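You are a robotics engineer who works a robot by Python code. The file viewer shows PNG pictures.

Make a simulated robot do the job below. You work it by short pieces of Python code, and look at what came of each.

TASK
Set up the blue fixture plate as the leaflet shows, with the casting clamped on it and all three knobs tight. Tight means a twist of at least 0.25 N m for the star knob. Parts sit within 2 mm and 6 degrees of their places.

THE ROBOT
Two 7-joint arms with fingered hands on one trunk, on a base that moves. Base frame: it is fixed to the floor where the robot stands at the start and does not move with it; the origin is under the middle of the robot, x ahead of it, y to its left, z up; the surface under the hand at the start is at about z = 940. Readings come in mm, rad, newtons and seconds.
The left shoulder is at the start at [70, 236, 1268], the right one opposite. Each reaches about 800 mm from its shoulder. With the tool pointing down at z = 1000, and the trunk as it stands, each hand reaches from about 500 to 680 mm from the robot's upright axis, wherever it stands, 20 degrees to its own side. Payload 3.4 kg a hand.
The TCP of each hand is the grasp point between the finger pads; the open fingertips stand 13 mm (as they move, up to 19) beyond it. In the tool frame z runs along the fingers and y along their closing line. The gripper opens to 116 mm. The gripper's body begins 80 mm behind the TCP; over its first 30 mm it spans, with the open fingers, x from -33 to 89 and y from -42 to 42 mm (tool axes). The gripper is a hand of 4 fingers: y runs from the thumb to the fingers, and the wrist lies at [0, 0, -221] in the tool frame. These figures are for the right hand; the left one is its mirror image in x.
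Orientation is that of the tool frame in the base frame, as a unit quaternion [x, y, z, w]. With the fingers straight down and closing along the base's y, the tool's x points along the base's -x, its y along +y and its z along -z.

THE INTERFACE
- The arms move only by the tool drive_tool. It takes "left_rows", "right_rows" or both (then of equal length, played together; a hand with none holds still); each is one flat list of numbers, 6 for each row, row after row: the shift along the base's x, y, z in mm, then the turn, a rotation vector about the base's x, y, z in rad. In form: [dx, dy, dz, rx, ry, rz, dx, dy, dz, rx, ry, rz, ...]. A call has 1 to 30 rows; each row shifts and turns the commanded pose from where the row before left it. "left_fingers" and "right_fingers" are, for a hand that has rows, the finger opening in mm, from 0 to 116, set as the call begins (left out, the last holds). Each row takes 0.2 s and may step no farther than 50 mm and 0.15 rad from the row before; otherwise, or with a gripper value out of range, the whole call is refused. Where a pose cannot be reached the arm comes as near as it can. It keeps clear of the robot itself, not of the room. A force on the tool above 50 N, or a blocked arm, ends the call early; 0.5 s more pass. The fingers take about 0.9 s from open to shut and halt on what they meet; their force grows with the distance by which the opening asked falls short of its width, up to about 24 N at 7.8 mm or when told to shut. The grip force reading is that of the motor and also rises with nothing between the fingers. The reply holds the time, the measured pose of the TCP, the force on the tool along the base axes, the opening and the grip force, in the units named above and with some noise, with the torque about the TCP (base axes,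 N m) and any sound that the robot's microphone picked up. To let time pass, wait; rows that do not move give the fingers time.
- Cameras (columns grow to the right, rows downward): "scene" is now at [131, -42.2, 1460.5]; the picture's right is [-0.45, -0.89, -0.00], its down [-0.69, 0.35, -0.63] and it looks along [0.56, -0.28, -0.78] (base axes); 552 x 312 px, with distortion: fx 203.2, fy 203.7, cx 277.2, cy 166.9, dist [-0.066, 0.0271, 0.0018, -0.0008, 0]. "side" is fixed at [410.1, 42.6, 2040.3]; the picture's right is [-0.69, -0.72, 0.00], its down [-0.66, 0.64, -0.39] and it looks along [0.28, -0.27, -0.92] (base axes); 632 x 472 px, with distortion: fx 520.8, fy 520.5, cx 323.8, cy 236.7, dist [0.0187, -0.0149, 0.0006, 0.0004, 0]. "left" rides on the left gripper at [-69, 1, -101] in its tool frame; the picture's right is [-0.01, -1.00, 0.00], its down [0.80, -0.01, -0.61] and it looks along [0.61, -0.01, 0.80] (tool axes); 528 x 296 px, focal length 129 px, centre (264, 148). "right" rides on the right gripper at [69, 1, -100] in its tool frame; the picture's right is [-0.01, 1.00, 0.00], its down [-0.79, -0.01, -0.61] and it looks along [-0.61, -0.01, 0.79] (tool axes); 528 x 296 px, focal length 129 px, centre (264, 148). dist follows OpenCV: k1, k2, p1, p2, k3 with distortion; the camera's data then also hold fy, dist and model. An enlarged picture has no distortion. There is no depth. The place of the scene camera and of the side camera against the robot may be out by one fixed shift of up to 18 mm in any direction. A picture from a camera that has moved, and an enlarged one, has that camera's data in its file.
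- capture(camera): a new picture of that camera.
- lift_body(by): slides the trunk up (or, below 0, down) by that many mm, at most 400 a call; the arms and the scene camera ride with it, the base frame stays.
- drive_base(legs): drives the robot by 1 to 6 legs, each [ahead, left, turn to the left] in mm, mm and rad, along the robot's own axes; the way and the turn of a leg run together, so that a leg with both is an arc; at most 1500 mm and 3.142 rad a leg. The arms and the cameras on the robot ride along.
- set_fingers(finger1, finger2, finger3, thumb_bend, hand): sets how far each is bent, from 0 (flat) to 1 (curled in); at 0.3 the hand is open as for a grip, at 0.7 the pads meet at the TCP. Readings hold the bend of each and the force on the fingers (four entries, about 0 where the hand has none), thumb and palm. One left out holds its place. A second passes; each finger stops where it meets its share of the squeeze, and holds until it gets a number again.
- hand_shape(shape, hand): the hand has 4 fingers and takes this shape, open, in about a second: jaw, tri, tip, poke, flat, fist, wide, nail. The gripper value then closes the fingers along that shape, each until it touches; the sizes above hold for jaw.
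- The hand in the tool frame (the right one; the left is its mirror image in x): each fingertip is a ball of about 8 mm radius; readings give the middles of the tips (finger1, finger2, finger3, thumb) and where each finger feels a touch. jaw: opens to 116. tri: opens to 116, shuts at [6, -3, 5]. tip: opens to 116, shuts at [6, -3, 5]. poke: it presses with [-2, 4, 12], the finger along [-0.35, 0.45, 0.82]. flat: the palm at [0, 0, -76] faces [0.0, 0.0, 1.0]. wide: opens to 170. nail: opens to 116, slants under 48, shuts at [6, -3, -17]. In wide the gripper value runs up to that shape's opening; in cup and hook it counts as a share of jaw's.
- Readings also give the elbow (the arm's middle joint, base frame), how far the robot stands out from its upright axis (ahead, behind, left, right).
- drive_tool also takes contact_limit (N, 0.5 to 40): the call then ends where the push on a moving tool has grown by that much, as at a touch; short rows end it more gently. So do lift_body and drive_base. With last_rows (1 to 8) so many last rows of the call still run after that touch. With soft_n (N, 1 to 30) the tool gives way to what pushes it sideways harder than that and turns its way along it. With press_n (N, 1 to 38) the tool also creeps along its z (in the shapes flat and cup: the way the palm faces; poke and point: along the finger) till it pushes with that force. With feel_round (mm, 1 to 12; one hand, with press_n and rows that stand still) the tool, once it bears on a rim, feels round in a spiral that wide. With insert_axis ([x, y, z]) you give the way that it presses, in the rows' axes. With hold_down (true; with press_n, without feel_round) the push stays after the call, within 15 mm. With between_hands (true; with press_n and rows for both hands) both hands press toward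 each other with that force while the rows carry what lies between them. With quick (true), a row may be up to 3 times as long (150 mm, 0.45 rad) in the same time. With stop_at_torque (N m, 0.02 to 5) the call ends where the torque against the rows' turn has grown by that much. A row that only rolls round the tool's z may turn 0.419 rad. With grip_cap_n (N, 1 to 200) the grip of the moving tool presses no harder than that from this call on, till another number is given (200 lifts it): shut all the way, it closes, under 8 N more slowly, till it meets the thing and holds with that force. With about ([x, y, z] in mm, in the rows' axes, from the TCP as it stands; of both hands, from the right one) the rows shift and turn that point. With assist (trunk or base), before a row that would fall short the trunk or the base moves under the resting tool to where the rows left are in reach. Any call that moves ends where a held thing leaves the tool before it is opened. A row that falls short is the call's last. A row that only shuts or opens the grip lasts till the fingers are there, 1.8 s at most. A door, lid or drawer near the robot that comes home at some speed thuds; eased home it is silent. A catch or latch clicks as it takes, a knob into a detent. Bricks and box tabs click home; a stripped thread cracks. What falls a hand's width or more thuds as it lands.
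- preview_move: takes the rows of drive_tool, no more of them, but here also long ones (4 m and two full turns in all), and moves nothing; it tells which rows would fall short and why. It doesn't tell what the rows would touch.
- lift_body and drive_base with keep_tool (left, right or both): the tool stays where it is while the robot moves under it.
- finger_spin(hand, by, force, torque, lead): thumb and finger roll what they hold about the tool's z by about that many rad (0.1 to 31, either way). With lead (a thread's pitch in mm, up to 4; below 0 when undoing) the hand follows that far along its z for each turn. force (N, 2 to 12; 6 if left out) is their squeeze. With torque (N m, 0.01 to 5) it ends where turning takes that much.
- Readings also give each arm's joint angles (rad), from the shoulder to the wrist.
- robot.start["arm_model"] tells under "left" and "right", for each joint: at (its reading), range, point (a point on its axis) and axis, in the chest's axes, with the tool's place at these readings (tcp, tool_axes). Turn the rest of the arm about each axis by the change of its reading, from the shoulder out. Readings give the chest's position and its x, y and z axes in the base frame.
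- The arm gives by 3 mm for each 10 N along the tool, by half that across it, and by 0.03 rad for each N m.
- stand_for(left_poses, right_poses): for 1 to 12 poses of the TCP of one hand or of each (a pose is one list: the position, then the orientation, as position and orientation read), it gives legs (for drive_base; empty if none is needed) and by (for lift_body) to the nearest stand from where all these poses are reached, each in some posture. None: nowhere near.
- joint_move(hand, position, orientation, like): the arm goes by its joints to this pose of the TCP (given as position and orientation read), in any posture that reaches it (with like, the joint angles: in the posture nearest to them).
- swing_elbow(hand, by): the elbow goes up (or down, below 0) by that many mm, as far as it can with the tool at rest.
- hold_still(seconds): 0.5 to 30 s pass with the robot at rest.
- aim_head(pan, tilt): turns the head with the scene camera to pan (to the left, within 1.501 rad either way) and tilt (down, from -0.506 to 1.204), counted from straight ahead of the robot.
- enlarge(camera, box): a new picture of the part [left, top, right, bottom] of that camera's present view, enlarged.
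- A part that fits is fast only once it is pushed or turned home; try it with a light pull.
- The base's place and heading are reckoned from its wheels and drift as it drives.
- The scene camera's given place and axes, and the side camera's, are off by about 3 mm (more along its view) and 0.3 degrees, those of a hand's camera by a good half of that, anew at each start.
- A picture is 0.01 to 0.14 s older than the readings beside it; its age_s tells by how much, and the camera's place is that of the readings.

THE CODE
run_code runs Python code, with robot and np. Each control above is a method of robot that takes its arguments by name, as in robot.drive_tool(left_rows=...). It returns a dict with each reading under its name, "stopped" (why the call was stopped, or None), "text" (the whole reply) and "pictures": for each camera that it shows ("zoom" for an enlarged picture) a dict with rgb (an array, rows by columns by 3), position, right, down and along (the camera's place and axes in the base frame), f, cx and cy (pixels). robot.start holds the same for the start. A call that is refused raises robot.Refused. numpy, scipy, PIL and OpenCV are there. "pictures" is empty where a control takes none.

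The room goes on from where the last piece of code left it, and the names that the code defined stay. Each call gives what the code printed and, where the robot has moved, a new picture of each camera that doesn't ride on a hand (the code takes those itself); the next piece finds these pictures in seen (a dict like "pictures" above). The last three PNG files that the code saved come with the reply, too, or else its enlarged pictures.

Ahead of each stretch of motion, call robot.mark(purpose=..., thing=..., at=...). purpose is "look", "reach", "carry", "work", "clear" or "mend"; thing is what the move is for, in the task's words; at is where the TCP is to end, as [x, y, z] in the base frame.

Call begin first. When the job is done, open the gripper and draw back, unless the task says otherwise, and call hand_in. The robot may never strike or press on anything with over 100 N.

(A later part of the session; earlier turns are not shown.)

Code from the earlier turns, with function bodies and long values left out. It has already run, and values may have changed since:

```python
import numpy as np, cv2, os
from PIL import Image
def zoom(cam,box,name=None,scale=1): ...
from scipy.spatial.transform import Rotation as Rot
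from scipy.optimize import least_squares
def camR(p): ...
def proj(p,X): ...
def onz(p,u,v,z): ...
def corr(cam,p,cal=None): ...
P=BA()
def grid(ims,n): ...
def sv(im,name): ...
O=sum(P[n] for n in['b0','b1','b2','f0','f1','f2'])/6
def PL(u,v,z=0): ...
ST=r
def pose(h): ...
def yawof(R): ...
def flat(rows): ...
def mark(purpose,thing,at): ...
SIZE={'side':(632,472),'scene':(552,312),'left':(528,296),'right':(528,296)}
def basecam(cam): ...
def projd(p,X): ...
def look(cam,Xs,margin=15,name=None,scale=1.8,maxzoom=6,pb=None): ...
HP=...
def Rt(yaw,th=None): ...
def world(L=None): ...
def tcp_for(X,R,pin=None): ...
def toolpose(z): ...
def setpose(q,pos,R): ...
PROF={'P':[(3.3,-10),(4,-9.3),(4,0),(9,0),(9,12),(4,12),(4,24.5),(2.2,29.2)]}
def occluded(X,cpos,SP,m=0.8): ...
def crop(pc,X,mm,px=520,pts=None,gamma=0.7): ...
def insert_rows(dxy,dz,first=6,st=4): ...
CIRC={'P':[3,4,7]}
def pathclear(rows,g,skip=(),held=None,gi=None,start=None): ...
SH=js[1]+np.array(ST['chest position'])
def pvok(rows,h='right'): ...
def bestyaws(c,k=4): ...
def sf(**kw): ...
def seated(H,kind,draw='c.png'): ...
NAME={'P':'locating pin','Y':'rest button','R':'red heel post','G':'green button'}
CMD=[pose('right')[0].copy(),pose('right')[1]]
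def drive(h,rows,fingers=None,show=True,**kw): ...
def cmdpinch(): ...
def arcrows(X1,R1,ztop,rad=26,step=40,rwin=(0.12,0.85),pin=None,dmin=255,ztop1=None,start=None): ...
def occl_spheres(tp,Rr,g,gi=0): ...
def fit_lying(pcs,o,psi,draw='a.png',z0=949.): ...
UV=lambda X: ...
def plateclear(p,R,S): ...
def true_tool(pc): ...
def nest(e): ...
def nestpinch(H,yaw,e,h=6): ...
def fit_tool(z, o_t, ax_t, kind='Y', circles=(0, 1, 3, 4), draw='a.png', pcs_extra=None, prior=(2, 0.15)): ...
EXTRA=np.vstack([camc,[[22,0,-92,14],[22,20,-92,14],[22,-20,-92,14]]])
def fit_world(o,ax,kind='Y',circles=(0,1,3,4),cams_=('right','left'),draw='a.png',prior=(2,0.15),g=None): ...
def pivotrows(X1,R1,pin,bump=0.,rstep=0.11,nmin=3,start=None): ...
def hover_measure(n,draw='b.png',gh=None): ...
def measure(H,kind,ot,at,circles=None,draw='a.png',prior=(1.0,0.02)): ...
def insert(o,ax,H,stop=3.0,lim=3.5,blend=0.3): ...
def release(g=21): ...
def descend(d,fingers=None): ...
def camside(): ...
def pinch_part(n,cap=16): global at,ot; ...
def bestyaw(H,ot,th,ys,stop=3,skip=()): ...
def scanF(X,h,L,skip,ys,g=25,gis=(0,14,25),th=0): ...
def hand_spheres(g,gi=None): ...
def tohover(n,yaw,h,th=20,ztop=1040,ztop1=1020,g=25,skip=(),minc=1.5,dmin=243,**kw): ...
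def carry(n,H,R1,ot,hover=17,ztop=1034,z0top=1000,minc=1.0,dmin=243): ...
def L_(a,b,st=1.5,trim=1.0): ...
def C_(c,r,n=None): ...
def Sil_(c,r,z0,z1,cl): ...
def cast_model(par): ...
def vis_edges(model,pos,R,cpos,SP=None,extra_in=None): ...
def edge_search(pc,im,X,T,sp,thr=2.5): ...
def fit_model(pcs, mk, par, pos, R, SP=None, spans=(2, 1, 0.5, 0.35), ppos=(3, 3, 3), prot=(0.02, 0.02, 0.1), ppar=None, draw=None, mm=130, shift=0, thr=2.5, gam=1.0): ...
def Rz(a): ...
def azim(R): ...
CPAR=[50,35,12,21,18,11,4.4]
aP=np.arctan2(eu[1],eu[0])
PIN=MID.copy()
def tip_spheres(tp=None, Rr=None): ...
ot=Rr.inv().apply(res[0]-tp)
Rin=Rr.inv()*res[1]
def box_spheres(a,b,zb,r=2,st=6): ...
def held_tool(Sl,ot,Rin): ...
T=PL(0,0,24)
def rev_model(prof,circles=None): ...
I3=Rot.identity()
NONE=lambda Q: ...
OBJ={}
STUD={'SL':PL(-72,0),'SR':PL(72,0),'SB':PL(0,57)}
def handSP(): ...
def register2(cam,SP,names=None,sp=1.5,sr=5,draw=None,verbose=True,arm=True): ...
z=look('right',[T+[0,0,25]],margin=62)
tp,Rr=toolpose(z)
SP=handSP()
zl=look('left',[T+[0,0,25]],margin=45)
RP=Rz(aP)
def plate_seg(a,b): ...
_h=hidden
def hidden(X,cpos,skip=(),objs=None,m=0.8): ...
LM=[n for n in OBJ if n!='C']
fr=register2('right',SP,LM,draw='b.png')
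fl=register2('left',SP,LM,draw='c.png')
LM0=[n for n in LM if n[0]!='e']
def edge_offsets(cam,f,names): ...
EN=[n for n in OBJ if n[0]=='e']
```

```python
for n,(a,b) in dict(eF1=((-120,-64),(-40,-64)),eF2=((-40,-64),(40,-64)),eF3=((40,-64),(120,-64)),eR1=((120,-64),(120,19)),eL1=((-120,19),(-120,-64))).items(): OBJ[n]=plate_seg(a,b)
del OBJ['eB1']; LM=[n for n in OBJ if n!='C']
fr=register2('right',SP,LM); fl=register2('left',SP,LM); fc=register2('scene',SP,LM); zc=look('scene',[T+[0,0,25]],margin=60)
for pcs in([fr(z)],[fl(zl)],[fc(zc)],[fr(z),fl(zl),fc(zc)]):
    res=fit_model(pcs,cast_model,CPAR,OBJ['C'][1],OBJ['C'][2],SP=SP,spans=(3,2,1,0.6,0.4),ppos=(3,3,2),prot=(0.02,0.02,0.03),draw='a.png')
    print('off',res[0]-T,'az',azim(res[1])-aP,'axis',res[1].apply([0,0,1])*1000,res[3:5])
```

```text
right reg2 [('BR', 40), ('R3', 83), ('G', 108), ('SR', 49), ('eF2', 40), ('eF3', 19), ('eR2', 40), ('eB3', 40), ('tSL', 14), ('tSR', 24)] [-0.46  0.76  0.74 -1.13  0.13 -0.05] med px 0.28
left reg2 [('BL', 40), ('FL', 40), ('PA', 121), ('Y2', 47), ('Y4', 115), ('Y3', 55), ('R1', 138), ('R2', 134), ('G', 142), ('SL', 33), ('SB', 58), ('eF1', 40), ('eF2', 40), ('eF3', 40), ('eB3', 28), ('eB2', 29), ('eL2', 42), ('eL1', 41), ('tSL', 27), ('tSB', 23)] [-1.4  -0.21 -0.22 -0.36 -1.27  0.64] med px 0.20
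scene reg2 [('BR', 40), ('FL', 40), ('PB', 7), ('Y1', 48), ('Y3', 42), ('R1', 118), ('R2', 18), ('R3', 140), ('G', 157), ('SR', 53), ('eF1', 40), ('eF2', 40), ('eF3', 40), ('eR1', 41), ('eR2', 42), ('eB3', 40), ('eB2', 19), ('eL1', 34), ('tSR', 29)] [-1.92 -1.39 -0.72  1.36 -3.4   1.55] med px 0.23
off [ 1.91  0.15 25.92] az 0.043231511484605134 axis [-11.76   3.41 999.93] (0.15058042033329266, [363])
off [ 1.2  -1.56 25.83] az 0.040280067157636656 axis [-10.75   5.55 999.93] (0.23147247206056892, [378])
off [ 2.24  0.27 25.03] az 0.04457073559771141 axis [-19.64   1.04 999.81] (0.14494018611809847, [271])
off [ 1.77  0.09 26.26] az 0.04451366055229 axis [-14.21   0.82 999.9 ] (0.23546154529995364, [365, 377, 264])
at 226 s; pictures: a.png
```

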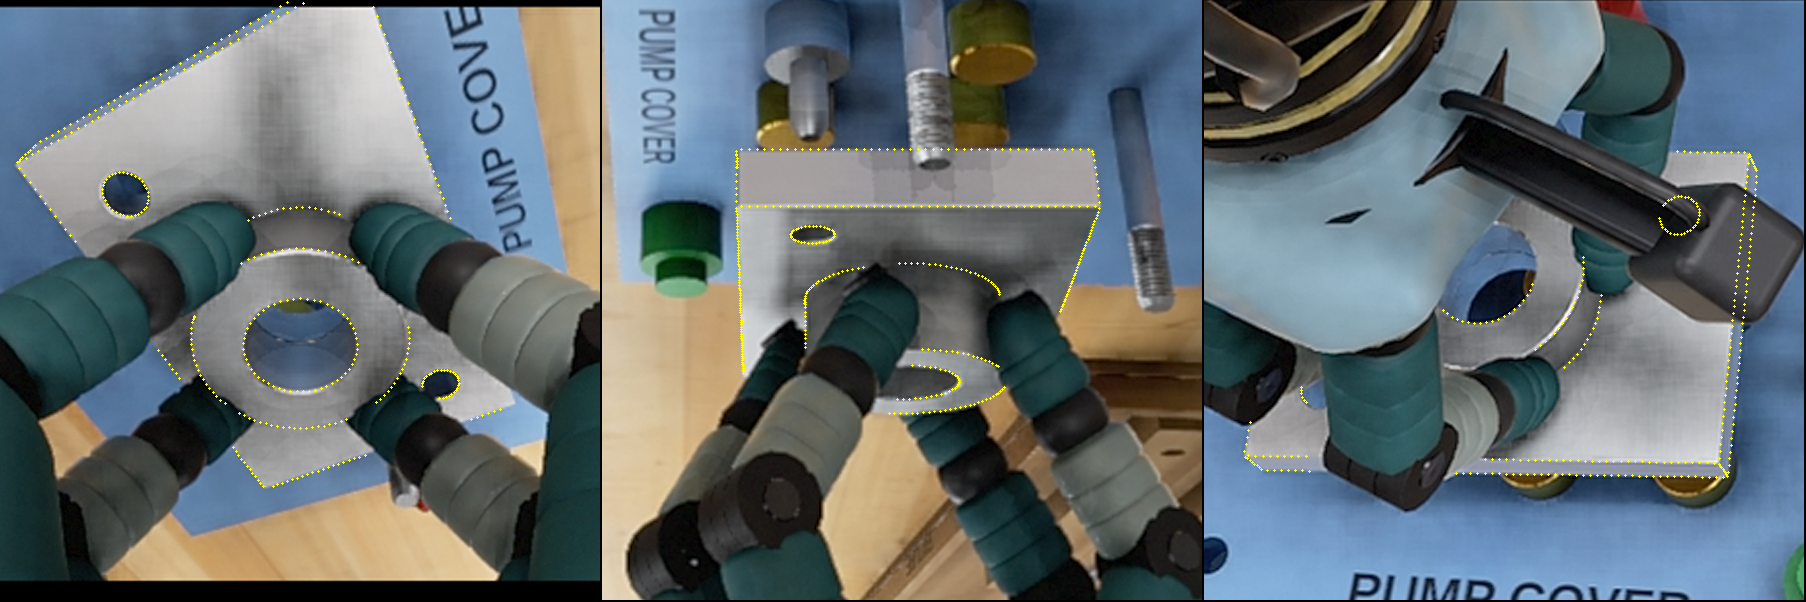

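```python
def place_rows(pos,R,Tpos,TR,first,stop=0,st=3.5,tp=None):
    # pos,R: the held part's measured pose; turn about the part's origin
    rv=(TR*R.inv()).as_rotvec(); d=Tpos-pos; lever=-CMD[1].apply(ot)
    dl=Rot.from_rotvec(rv).apply(lever)-lever
    dxy=d[:2]+dl[:2]; rows=insert_rows(dxy,-d[2]-dl[2]-stop,first=first,st=st); rows[0,3:]=rv*.6; rows[1,3:]=rv*.4
    return rows
ax=np.array([-0.013,0.002,1]); Rm=Rot.from_rotvec([-ax[1],ax[0],0])*Rz(aP+0.044)
rows=place_rows(T+[1.8,0.1,26.1],Rm,T,RP,first=6,stop=-0.3); print(rows.round(3))
p0=pose('right')[0]
r=drive('right',rows,contact_limit=6); print('moved',pose('right')[0]-p0,ST.get('right_touch'))
fl=register2('left',handSP(),LM); zl=fl(look('left',[T+[0,0,5]],margin=45))
res=fit_model([zl],cast_model,CPAR,T+[0,0,max(0,26.1+(pose('right')[0]-p0)[2])],RP,SP=handSP(),spans=(3,2,1,0.6,0.4),ppos=(1,1,3),prot=(0.02,0.02,0.03),draw='a.png')
print('off',res[0]-T,'az',azim(res[1])-aP,'axis',res[1].apply([0,0,1])*1000,res[3:5])
```

```text
[[-0.96 -0.1  -2.4   0.    0.01 -0.03]
 [-0.64 -0.07 -3.6   0.    0.01 -0.02]
 [ 0.    0.   -3.48  0.    0.    0.  ]
 [ 0.    0.   -3.48  0.    0.    0.  ]
 [ 0.    0.   -3.48  0.    0.    0.  ]
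 [ 0.    0.   -3.48  0.    0.    0.  ]
 [ 0.    0.   -3.48  0.    0.    0.  ]
 [ 0.    0.   -1.5   0.    0.    0.  ]
 [ 0.    0.   -1.5   0.    0.    0.  ]]
  >> right joints allow a turn about the tool's z of: [0.698, -5.585]
t=228.7 right p=[475.2  17.1 999.2] yaw=0.718 tilt=[-2.11  5.62] F=[0.5, 0.7, -2.0] T=[0.02, -0.04, 0.01] gap=21.1 grip=24.2 ff=[28.8, 27.0, 31.3, 0.1, 27.2, 0.1] stop=None
   meas-cmd [2.22 0.28 0.53] [  3.08 -10.81   4.5 ]
moved [ -0.8  -0.1 -26.1] [[16.1, 13.2, 4.2], [-14.8, 12.6, 3.4], [-15.7, -12.7, 4.0], [16.1, -13.0, 2.4]]
left reg2 [('BL', 40), ('FL', 40), ('PA', 54), ('Y2', 24), ('Y4', 61), ('Y3', 26), ('R1', 141), ('R2', 136), ('G', 142), ('SL', 31), ('SB', 55), ('eF1', 40), ('eF2', 40), ('eF3', 40), ('eB3', 28), ('eB2', 29), ('eL2', 42), ('eL1', 41), ('tSL', 27), ('tSB', 30)] [-1.14 -0.36 -0.13 -0.01 -1.1   0.33] med px 0.23
off [-0.38 -2.43 -0.35] az 0.008870849225351307 axis [-11.3   -1.27 999.94] (0.34770610661087065, [422])
at 229 s; pictures: scene, side, a.png
```

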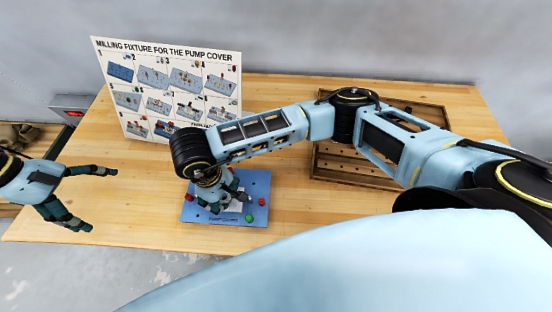

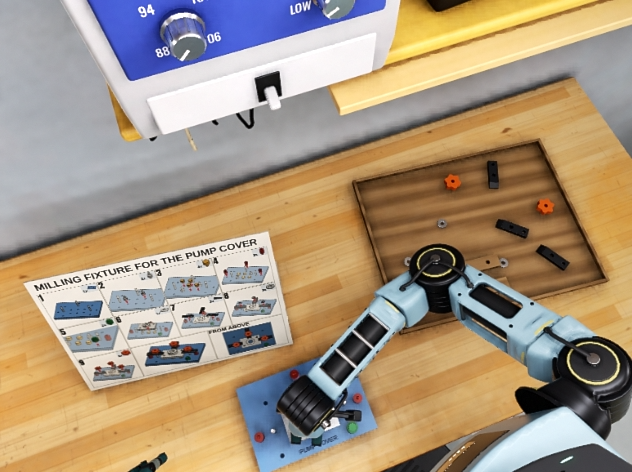

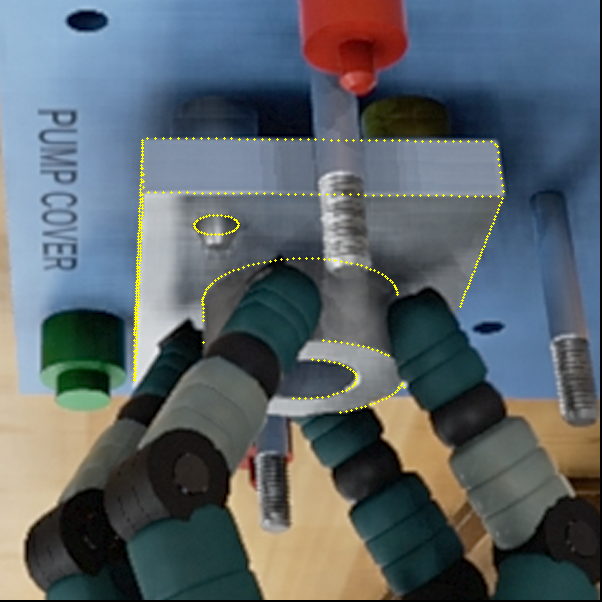

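```python
ims=[]; ZS={}
for n in('S1','S2','S3'):
    c=P[n+'m']; z_=corr('side',look('side',[c],margin=50)); ZS[n]=z_; ims.append(crop(z_,c,110,px=560,pts=[P[n+'m'],P[n+'h']],gamma=0.5))
sv(grid(ims,3),'a.png')
zoom('scene',[160,110,215,141],'b.png',2.4)
zoom('side',[150,300,255,378],'c.png',2)
```

```text
at 229 s; pictures: a.png, b.png, c.png
```

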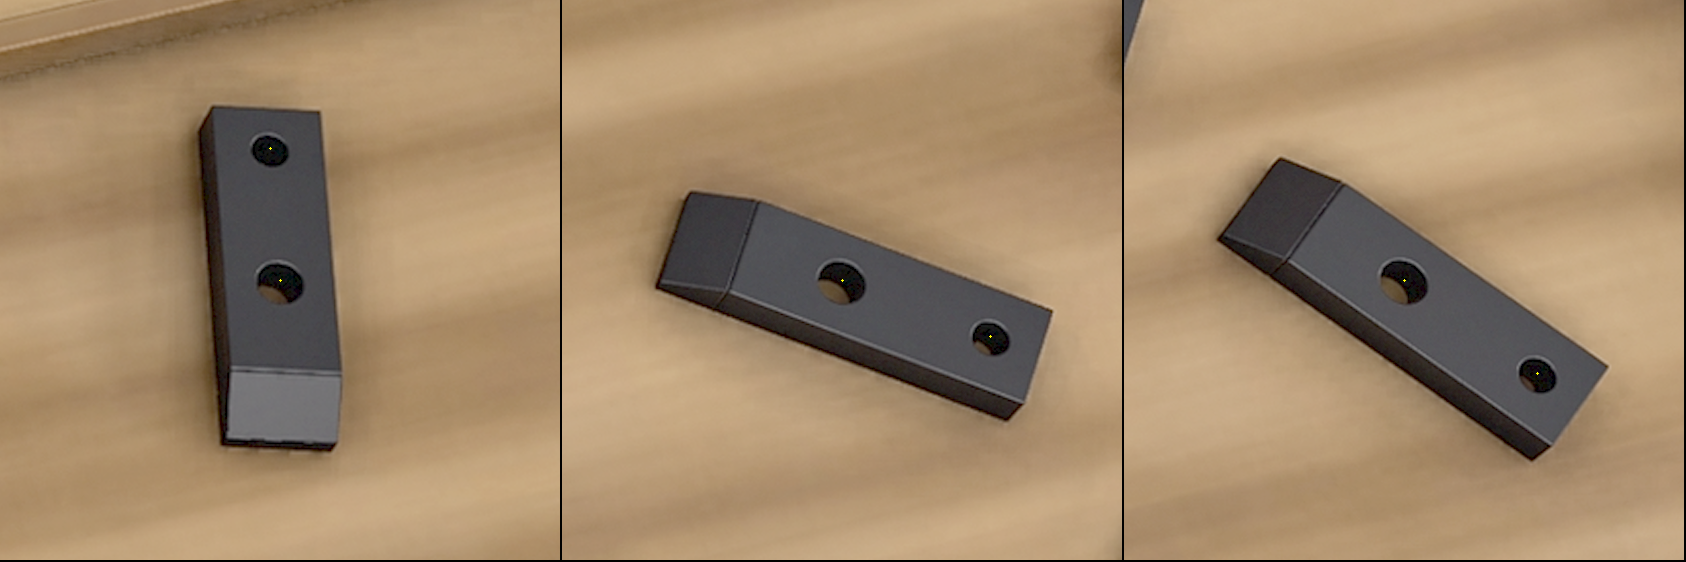

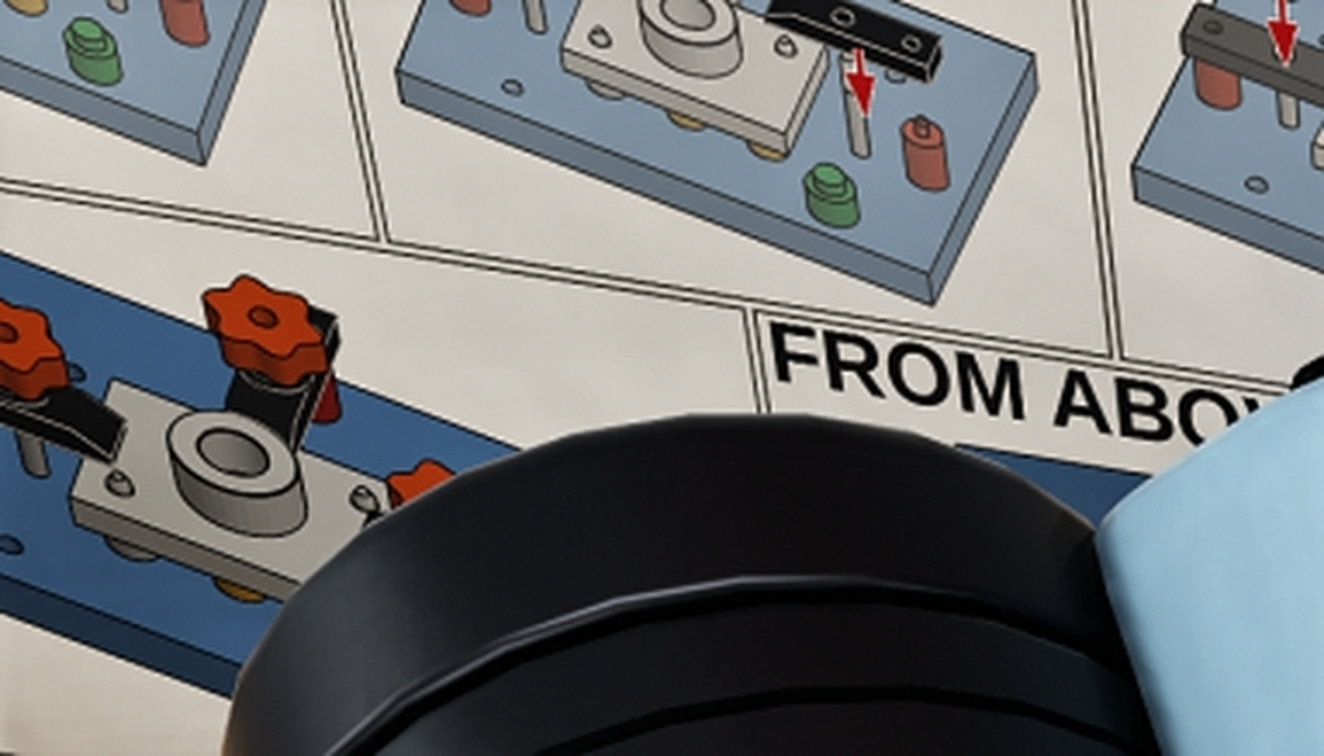

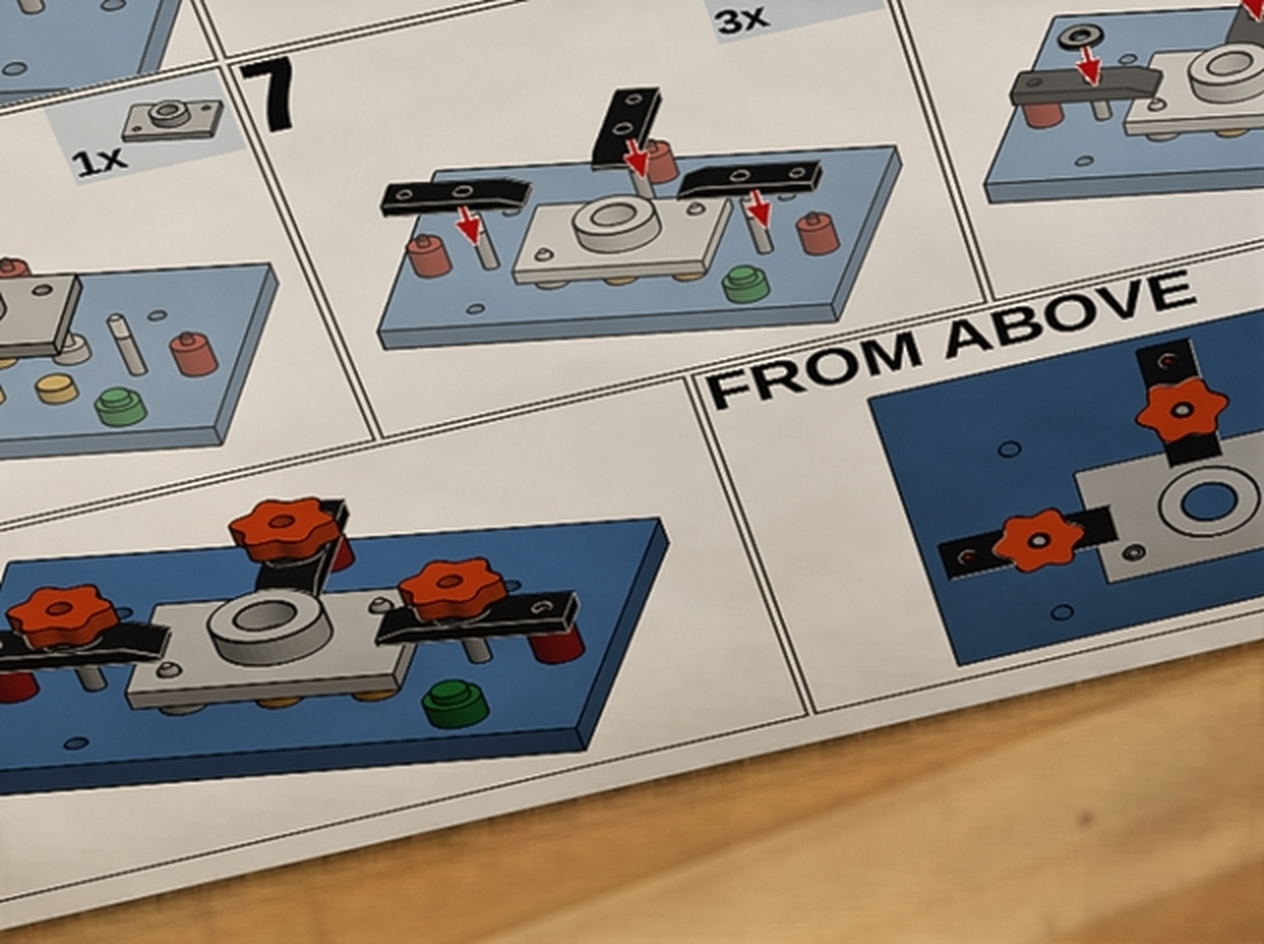

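```python
def strap_model(par):
    xh,xb,xn,b,th,dn,rm,rh=par
    def edges(cl):
        E=[]
        for s in(1,-1):
            y=s*b; E+=[L_([xh,y,0],[xb,y,0]),L_([xb,y,0],[xn,y,-dn]),L_([xh,y,-th],[xn,y,-th]),L_([xh,y,0],[xh,y,-th],1.0)]
        E+=[L_([xh,-b,0],[xh,b,0]),L_([xh,-b,-th],[xh,b,-th]),L_([xb,-b,0],[xb,b,0]),L_([xn,-b,-dn],[xn,b,-dn]),L_([xn,-b,-th],[xn,b,-th]),C_([0,0,0],rm,36),C_([30,0,0],rh,30)]
        return np.vstack(E)
    def inside(Q,m=0.12):
        top=np.where(Q[:,0]>xb,0,-dn*(xb-Q[:,0])/(xb-xn))
        return (Q[:,0]<xh-m)&(Q[:,0]>xn+m)&(abs(Q[:,1])<b-m)&(Q[:,2]<top-m)&(Q[:,2]>-th+m)&(np.hypot(Q[:,0],Q[:,1])>rm+m)&(np.hypot(Q[:,0]-30,Q[:,1])>rh+m)
    return edges,inside
STR={}; pars=[]; ims=[]
for n in('S1','S2','S3'):
    d=P[n+'h']-P[n+'m']; a=np.arctan2(d[1],d[0])
    res=fit_model([ZS[n]],strap_model,[39,-20,-33,10.5,9,6,4.5,3.6],P[n+'m']+[-0.6,0.5,0],Rz(a),spans=(2.5,1.5,1,0.6,0.4),ppos=(2,2,0.05),prot=(0.002,0.002,0.1),ppar=[2,2,2,1,1.5,1.5,0.5,0.5],draw='t.png',mm=100,gam=0.6)
    print(n,res[0],azim(res[1]),res[2],res[3:5]); STR[n]=(res[0],res[1]); pars.append(res[2]); ims.append(np.asarray(Image.open('t.png')))
sv(grid(ims,3),'a.png'); print(np.mean(pars,0))
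```

```text
S1 [ 568.05 -679.37  955.21] -0.8249415185598283 [ 39.99 -20.35 -31.54  10.79   9.77   6.02   4.56   3.56] (0.09983607763558042, [274])
S2 [ 454.61 -601.84  955.21] -2.7500778950437246 [ 39.6  -19.52 -32.3   10.95   9.03   6.55   4.56   3.61] (0.09308463138812809, [275])
S3 [ 348.17 -611.75  955.19] -3.0449526719460263 [ 39.6  -19.55 -32.21  10.94   9.14   6.23   4.6    3.6 ] (0.053601179723728576, [275])
[ 39.73 -19.81 -32.02  10.9    9.32   6.27   4.58   3.59]
at 229 s; pictures: t.png, a.png
```

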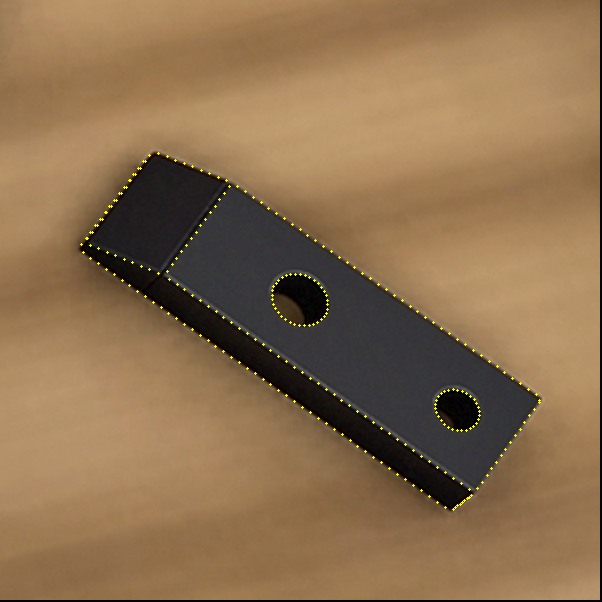

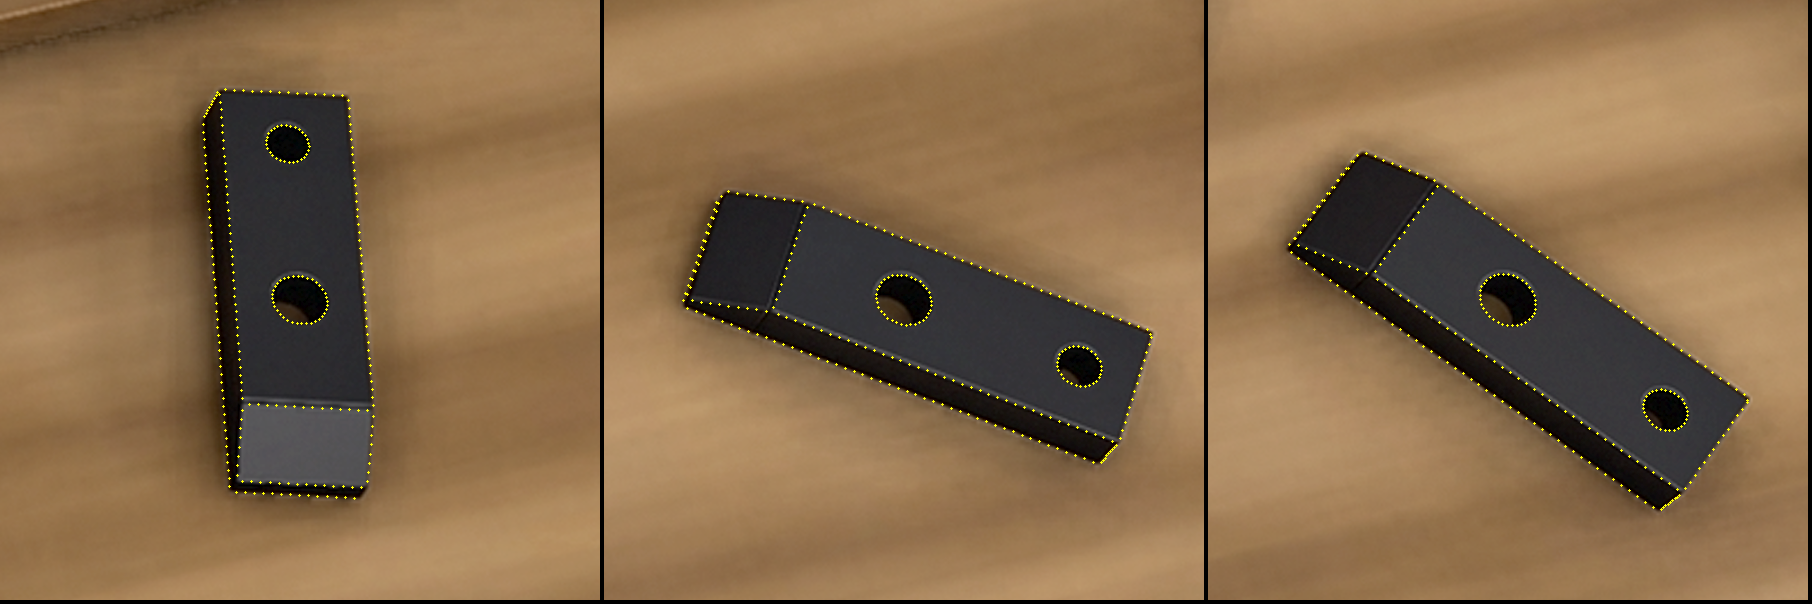

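```python
SPAR=[40,-20,-32,11,9,6,4.6,3.6]
tp,Rr=pose('right'); Tt=tp+Rr.apply(np.array(ST['right_fingertips']))
zl=corr('left',look('left',Tt,margin=14,name='a.png',scale=2.4))
zc=look('scene',Tt,margin=30,name='b.png',scale=2)
pl,Rl=pose('left'); Tl=pl+Rl.apply(np.array(ST['left_fingertips'])); print(ST['left_fingertips'])
look('scene',Tl,margin=40,name='c.png',scale=2.4)
print({k:v for k,v in ST.items() if k.startswith('right')})
```

```text
[[-18.9, 65.1, 5.1], [18.7, 65.8, 5.1], [18.7, -66.1, 5.4], [-18.8, -66.3, 5.3]]
{'right_position': [475.2, 17.1, 999.2], 'right_orientation': [-0.351, 0.936, 0.003, 0.0], 'right_wrist_force': [0.5, 0.7, -2.0], 'right_wrist_torque': [0.02, -0.04, 0.01], 'right_finger_gap': 21.1, 'right_finger_force': 24.2, 'right_shape': 'tip', 'right_bend': [0.64, 0.65, 0.65, 0.63], 'right_finger forces': [28.8, 27.0, 31.3, 0.1, 27.2, 0.1], 'right_fingertips': [[18.4, 16.6, 3.8], [-19.0, 16.2, 2.5], [-19.2, -16.2, 3.5], [19.2, -15.4, 3.4]], 'right_touch': [[16.1, 13.2, 4.2], [-14.8, 12.6, 3.4], [-15.7, -12.7, 4.0], [16.1, -13.0, 2.4]], 'right_joint angles': [1.098, 0.143, -1.51, 1.815, -2.03, 1.663, 2.487], 'right_elbow': [463.1, -290.6, 1204.6], "right joints allow a turn about the tool's z of": [0.698, -5.585]}
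at 229 s; pictures: a.png, b.png, c.png
```

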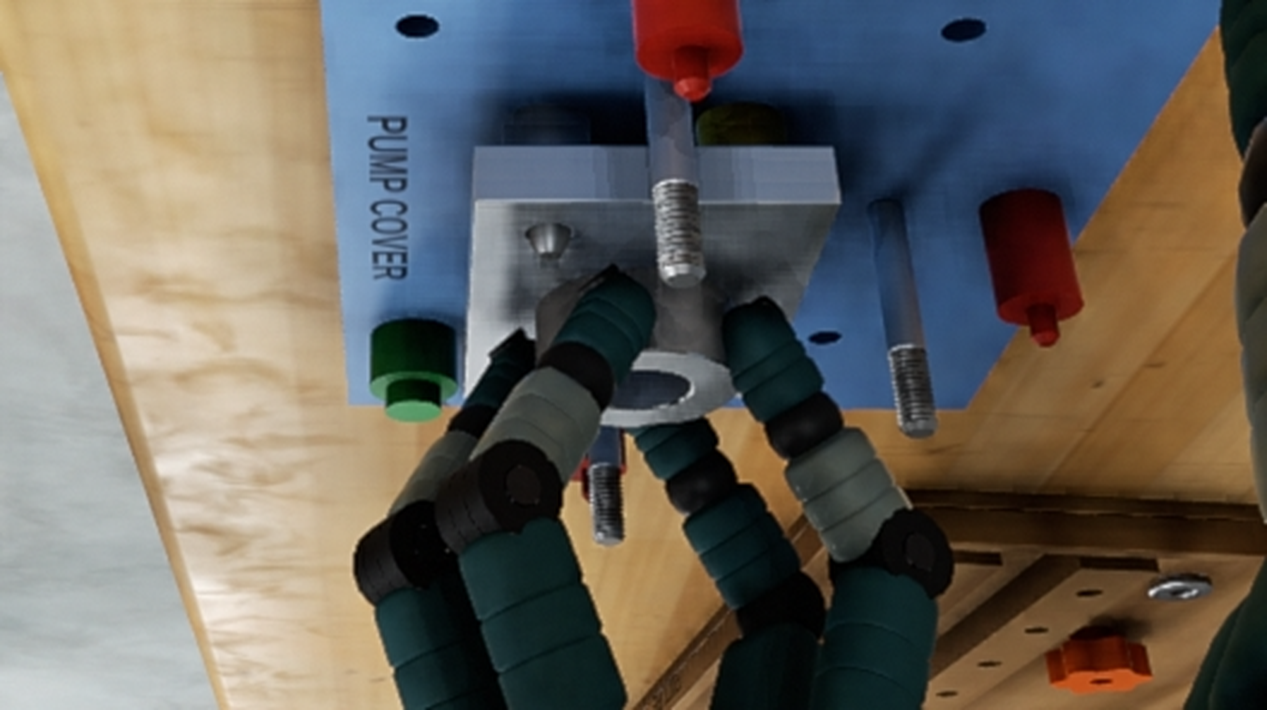

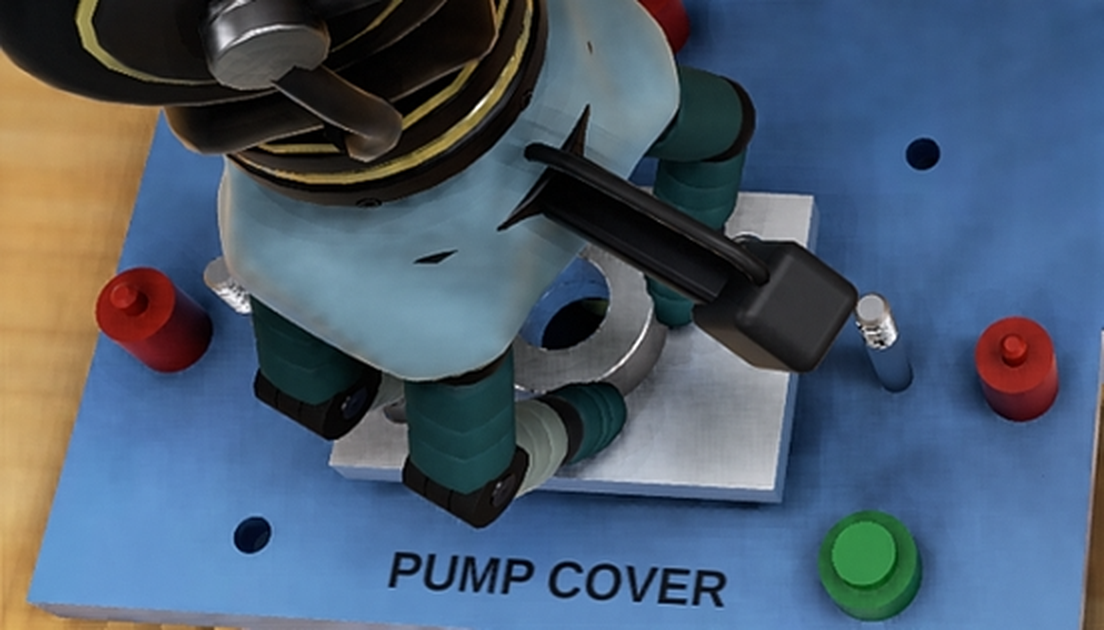

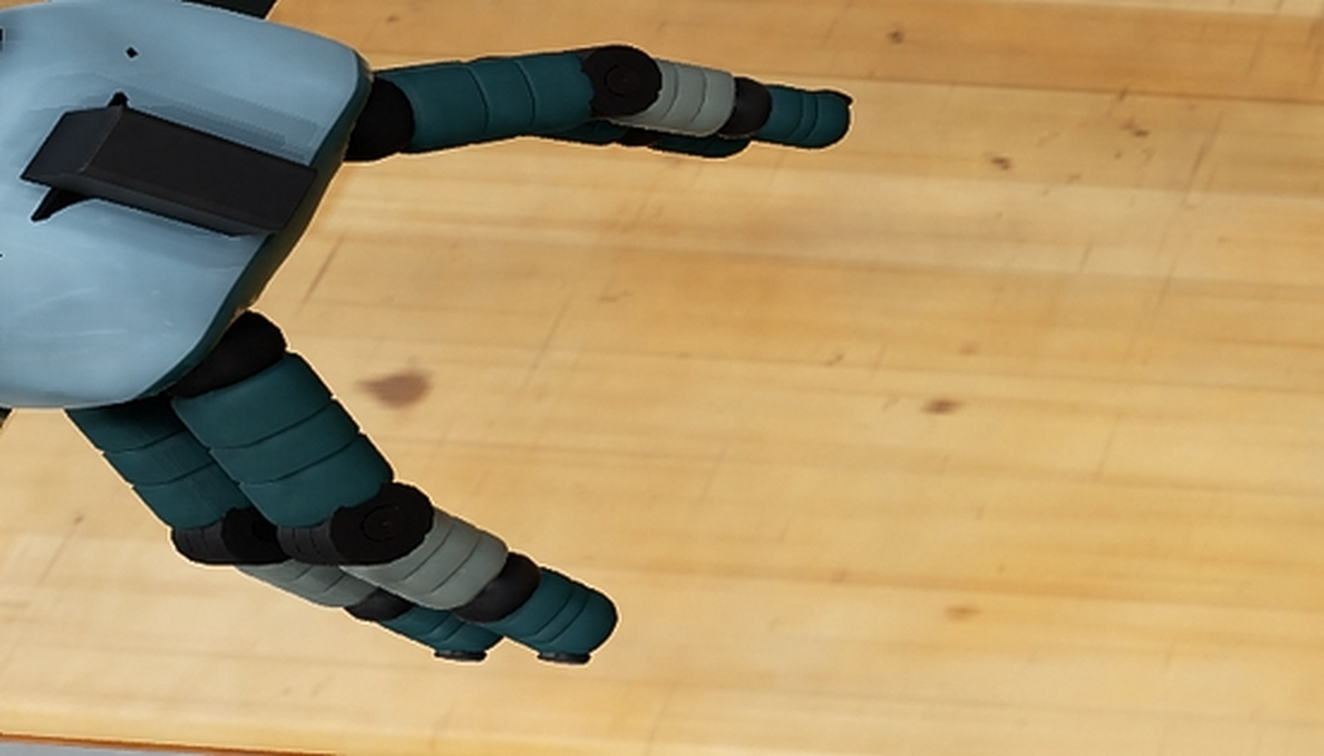

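```python
ims=[]
for i in (0,1,2,3):
    a=np.array(ST['left_fingertips'][i]); pc=corr('scene',look('scene',[pl+Rl.apply(a)],margin=25))
    ys=np.arange(-25,25,0.1); zs_=np.arange(-45,20,0.1); Y,Z=np.meshgrid(ys,zs_)
    X=pl+Rl.apply(np.stack([a[0]+0*Y,a[1]+Y,a[2]+Z],-1).reshape(-1,3)); uv=(proj(pc,X)-0.5).reshape(*Y.shape,2).astype(np.float32)
    im=cv2.remap(np.asarray(pc['rgb']).astype(np.uint8),uv[...,0],uv[...,1],cv2.INTER_CUBIC); im=(255*(im/255.)**0.6).astype(np.uint8)
    cv2.circle(im,(250,450),80,(255,255,0),1); ims.append(im)
    print(i,a,'view dir in tool',Rl.inv().apply((pl+Rl.apply(a)-pc['position'])/np.linalg.norm(pl+Rl.apply(a)-pc['position'])))
sv(grid(ims,4),'a.png')
```

```text
0 [-18.9  65.1   5.1] view dir in tool [-0.88 -0.07  0.47]
1 [18.7 65.8  5.1] view dir in tool [-0.86 -0.08  0.5 ]
2 [ 18.7 -66.1   5.4] view dir in tool [-0.83 -0.28  0.48]
3 [-18.8 -66.3   5.3] view dir in tool [-0.85 -0.27  0.46]
at 229 s; pictures: none, as the robot has not moved
```

```python
import os; print(os.getcwd(),grid(ims,4).shape); sv(cv2.resize(grid(ims,4),None,fx=0.8,fy=0.8),'b.png')
```

```text
/workdir/runs/start0 (652, 2008, 3)
at 229 s; pictures: b.png
```

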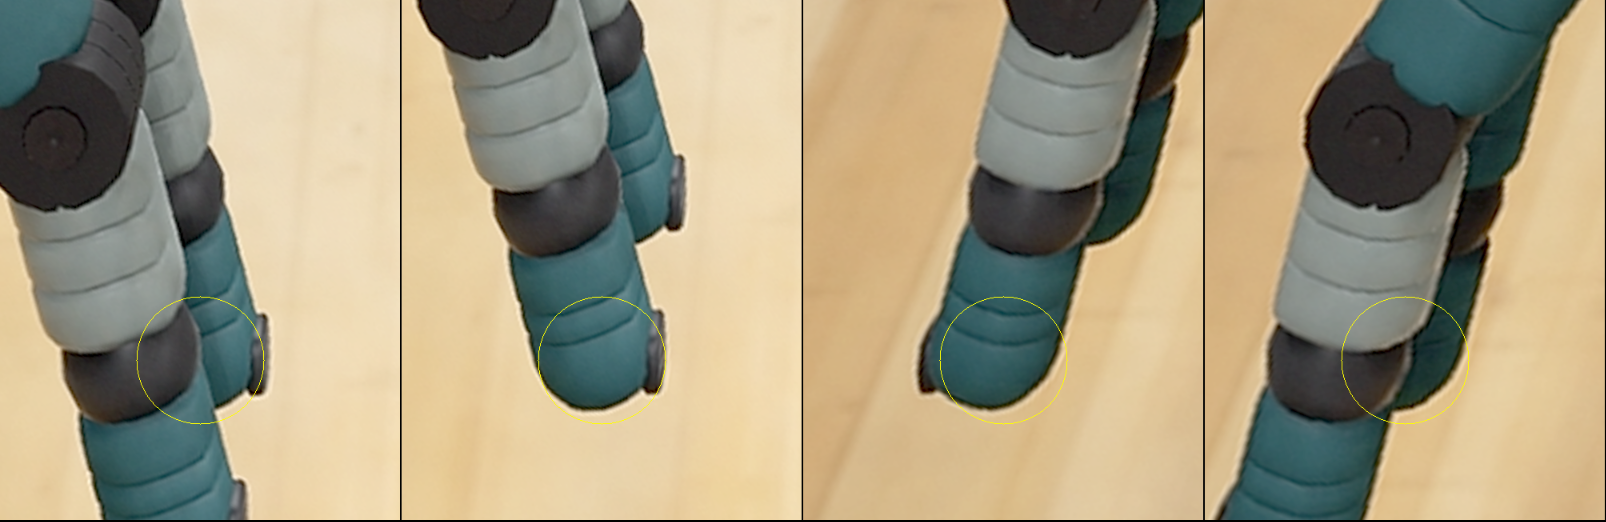

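```python
def pv_to(X,R1,h='right'):
    p,R=CMD; rv=(R1*R.inv()).as_rotvec()
    rows=np.array([[0,0,50,0,0,0],np.r_[(X-p)[:2]*.5+[30,0],0,rv*.5],np.r_[(X-p)[:2]*.5-[30,0],0,rv*.5],[0,0,X[2]-p[2]-50,0,0,0]])
    return robot.preview_move(right_rows=flat(rows))['text']
for n,y in(('S1',-0.825),('S1',2.317),('S2',0.392),('S3',0.097)):
    pos,R=STR[n]; X=pos+R.apply([10,0,0])
    for dz in(-17,4.5):
        print(n,y,dz,np.linalg.norm(X+[0,0,dz+221]-SH).round(),pv_to(X+[0,0,dz],Rt(y,0)))
print(ST['left_position'],ST.get('chest_position'),[k for k in ST if not k.startswith(('left','right'))])
```

```text
S1 -0.825 -17 568.0 every row is in reach
right fingertips at the last pose, as now bent (base frame): [[575.0, -662.0, 934.0], [600.0, -691.0, 936.0], [577.0, -712.0, 935.0], [551.0, -685.0, 935.0]]
S1 -0.825 4.5 562.0 every row is in reach
right fingertips at the last pose, as now bent (base frame): [[575.0, -662.0, 956.0], [600.0, -691.0, 957.0], [577.0, -712.0, 956.0], [551.0, -685.0, 956.0]]
S1 2.317 -17 568.0 every row is in reach
right fingertips at the last pose, as now bent (base frame): [[576.0, -713.0, 934.0], [551.0, -684.0, 936.0], [575.0, -663.0, 935.0], [600.0, -691.0, 935.0]]
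S1 2.317 4.5 562.0 every row is in reach
right fingertips at the last pose, as now bent (base frame): [[576.0, -713.0, 956.0], [551.0, -684.0, 957.0], [575.0, -663.0, 956.0], [600.0, -691.0, 956.0]]
S2 0.392 -17 433.0 every row is in reach
right fingertips at the last pose, as now bent (base frame): [[422.0, -598.0, 934.0], [458.0, -584.0, 936.0], [470.0, -614.0, 935.0], [435.0, -628.0, 935.0]]
S2 0.392 4.5 425.0 every row is in reach
right fingertips at the last pose, as now bent (base frame): [[422.0, -598.0, 956.0], [458.0, -584.0, 957.0], [470.0, -614.0, 956.0], [435.0, -628.0, 956.0]]
S3 0.097 -17 394.0 right hand would fall short: row 2, 3, 4 (row 2: joint 4 at its end (1 is at the shoulder); short by 57.0 mm and 0.07 rad; another posture of the arm reaches the last pose; with assist the robot looks for a place from which the rows are in reach)
right fingertips at the last pose, as now bent (base frame): [[319.0, -599.0, 934.0], [357.0, -596.0, 936.0], [360.0, -628.0, 935.0], [322.0, -631.0, 935.0]]
S3 0.097 4.5 386.0 right hand would fall short: row 2, 3, 4 (row 2: joint 4 at its end (1 is at the shoulder); short by 57.0 mm and 0.07 rad; another posture of the arm reaches the last pose; with assist the robot looks for a place from which the rows are in reach)
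right fingertips at the last pose, as now bent (base frame): [[319.0, -599.0, 956.0], [357.0, -596.0, 957.0], [360.0, -628.0, 956.0], [322.0, -631.0, 956.0]]
[539.7, 288.8, 1074.2] None ['stopped', 'text', 't', 'trunk travel left (down, up)', 'robot x, y, heading', 'stands out', 'chest position', 'chest axes', 'head pan, tilt', 'pictures']
at 229 s; pictures: scene, side
```

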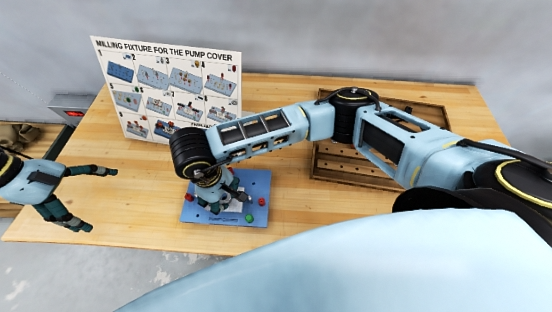

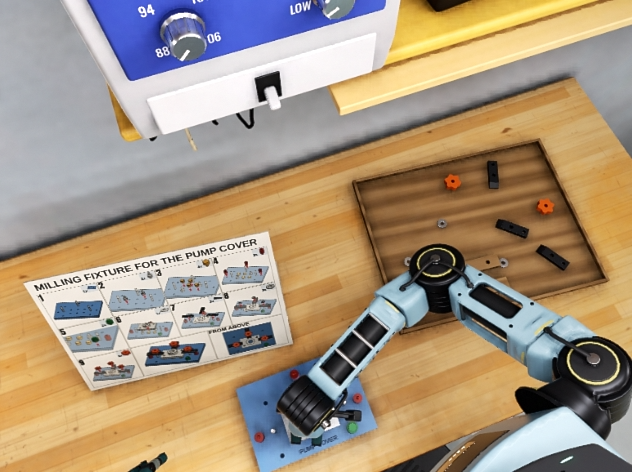

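```python
OBJ['C']=(cast_model(CPAR),T.copy(),RP)
XOB={'C:b':(O[0],O[1],21,1002)}
for i,u in enumerate(np.linspace(-44,44,12)):
    for j,v in enumerate(np.linspace(-29,29,8)): X=PL(u,v); XOB['C:%d_%d'%(i,j)]=(X[0],X[1],6.5,984)
def strap_ob(n,pos,R):
    for i,x in enumerate(np.linspace(-24,32,8)):
        for j,y in enumerate((-4,4)): X=pos+R.apply([x,y,0]); XOB['%s:%d_%d'%(n,i,j)]=(X[0],X[1],7.5,pos[2])
for n in STR: strap_ob(n,*STR[n])
_world=world
def world(L=None): c=_world(L); c.update(XOB); return c
NAME.update(S='strap',W='washer',K='star knob')
def mkrows_yaw(X1,yaw,ztop,ztop1,start,pin=None,dmin=243,rwin=(0.15,0.9),step=42,rad=26,th=0):
    # as arcrows, but the turn goes the way the yaw number says
    return arcrows(X1,Rt(yaw,np.radians(th)),ztop,ztop1=ztop1,dmin=dmin,start=start,rwin=rwin,pin=pin,step=step,rad=rad)
release(42)
n='S1'; pos,R=STR[n]; X=pos+R.apply([10,0,0.6]); yaw=azim(R)
up=np.array([[0,0,4,0,0,0],[0,0,11,0,0,0]],float); st=(CMD[0]+[0,0,15],CMD[1])
rows=np.vstack([mkrows_yaw(X+[0,0,22],yaw,1042,1005,st),np.zeros((1,6))])
c=pathclear(rows,42,skip=('C',n),held=EXTRA,start=st); rows=np.vstack([up,rows]); ok=pvok(rows); print('clear',c,ok,len(rows))
assert ok and c[0]>5
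mark('reach','strap',tcp_for(X,Rt(yaw,0))); drive('right',rows)
pcs=[]
for cam in('left','scene','side'):
    f=register2(cam,np.array([[0,0,0,1.]]),LM,verbose=False); pcs.append(f(look(cam,[T],margin=55)))
res=fit_model(pcs,cast_model,CPAR,T,RP,spans=(2,1,0.6,0.4),ppos=(2,2,2),prot=(0.02,0.02,0.03),draw='a.png')
print('casting off',res[0]-T,'az',azim(res[1])-aP,'axis',res[1].apply([0,0,1])*1000,res[3:5])
def strap_hover(n):
    pos,R=STR[n]; z=look('right',[pos+R.apply([40,0,0]),pos+R.apply([-32,0,0])],margin=16); pc=corr('right',z); tp,Rr=toolpose(z)
    res=fit_model([pc],strap_model,SPAR,pos,R,SP=tip_spheres(tp,Rr),spans=(3,2,1,0.6,0.4),ppos=(3,3,1.5),prot=(0.004,0.004,0.03),draw='b.png',mm=100,gam=0.6)
    d=res[0]+res[1].apply([10,0,0.6])-(tp+Rr.apply(PIN)); dy=(azim(res[1])-yawof(Rr)+np.pi/2)%np.pi-np.pi/2
    print(n,'off map',res[0]-pos,'daz',azim(res[1])-azim(R),res[3:5],'delta',d,'dyaw',dy,'tool z',Rr.apply([0,0,1])*1000); return d,dy
d,dy=strap_hover(n)
```

```text
>> right joints allow a turn about the tool's z of: [0.698, -5.585]
t=230.1 right p=[ 474.1   15.2 1000.1] yaw=0.718 tilt=[-3.28  3.04] F=[-1.7, -0.6, 2.0] T=[-0.05, 0.0, -0.05] gap=41.0 grip=0.1 ff=[0.0, 1.2, 0.0, 0.0, 2.7, 0.0] stop=None
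   meas-cmd [ 1.12 -1.62  1.43] [ 0.51 -9.63  4.52]
[None, [-23.3, 31.4, 11.9], None, [23.4, -32.3, 10.8]]
arc rows 20 bow 0 wrist d 305.0 556.0
clear (np.float64(12.7), 'SB', 0) True 23
  >> right joints allow a turn about the tool's z of: [1.047, -4.887]
t=236.0 right p=[ 576.5 -686.7  981.3] yaw=-0.823 tilt=[-1.37 -8.14] F=[0.3, 0.6, -0.7] T=[0.01, 0.03, 0.02] gap=42.9 grip=0.0 ff=[0.1, 0.1, 0.1, 0.0, 0.1, 0.0] stop=None
   meas-cmd [ 1.65 -0.27 -1.01] [-8.13  1.38  1.5 ]
casting off [ 0.15 -0.42 -0.31] az 0.007351651436056317 axis [ -6.13  -0.53 999.98] (0.3216448028094358, [603, 661, 582])
S1 off map [-0.34 -0.15  0.14] daz 0.002833649771609048 (0.2665321430435177, [221]) delta [ -1.84   0.02 -22.01] dyaw 0.0027429525357081097 tool z [   0.67   -6.92 -999.98]
at 236 s; pictures: scene, side, a.png, b.png
```

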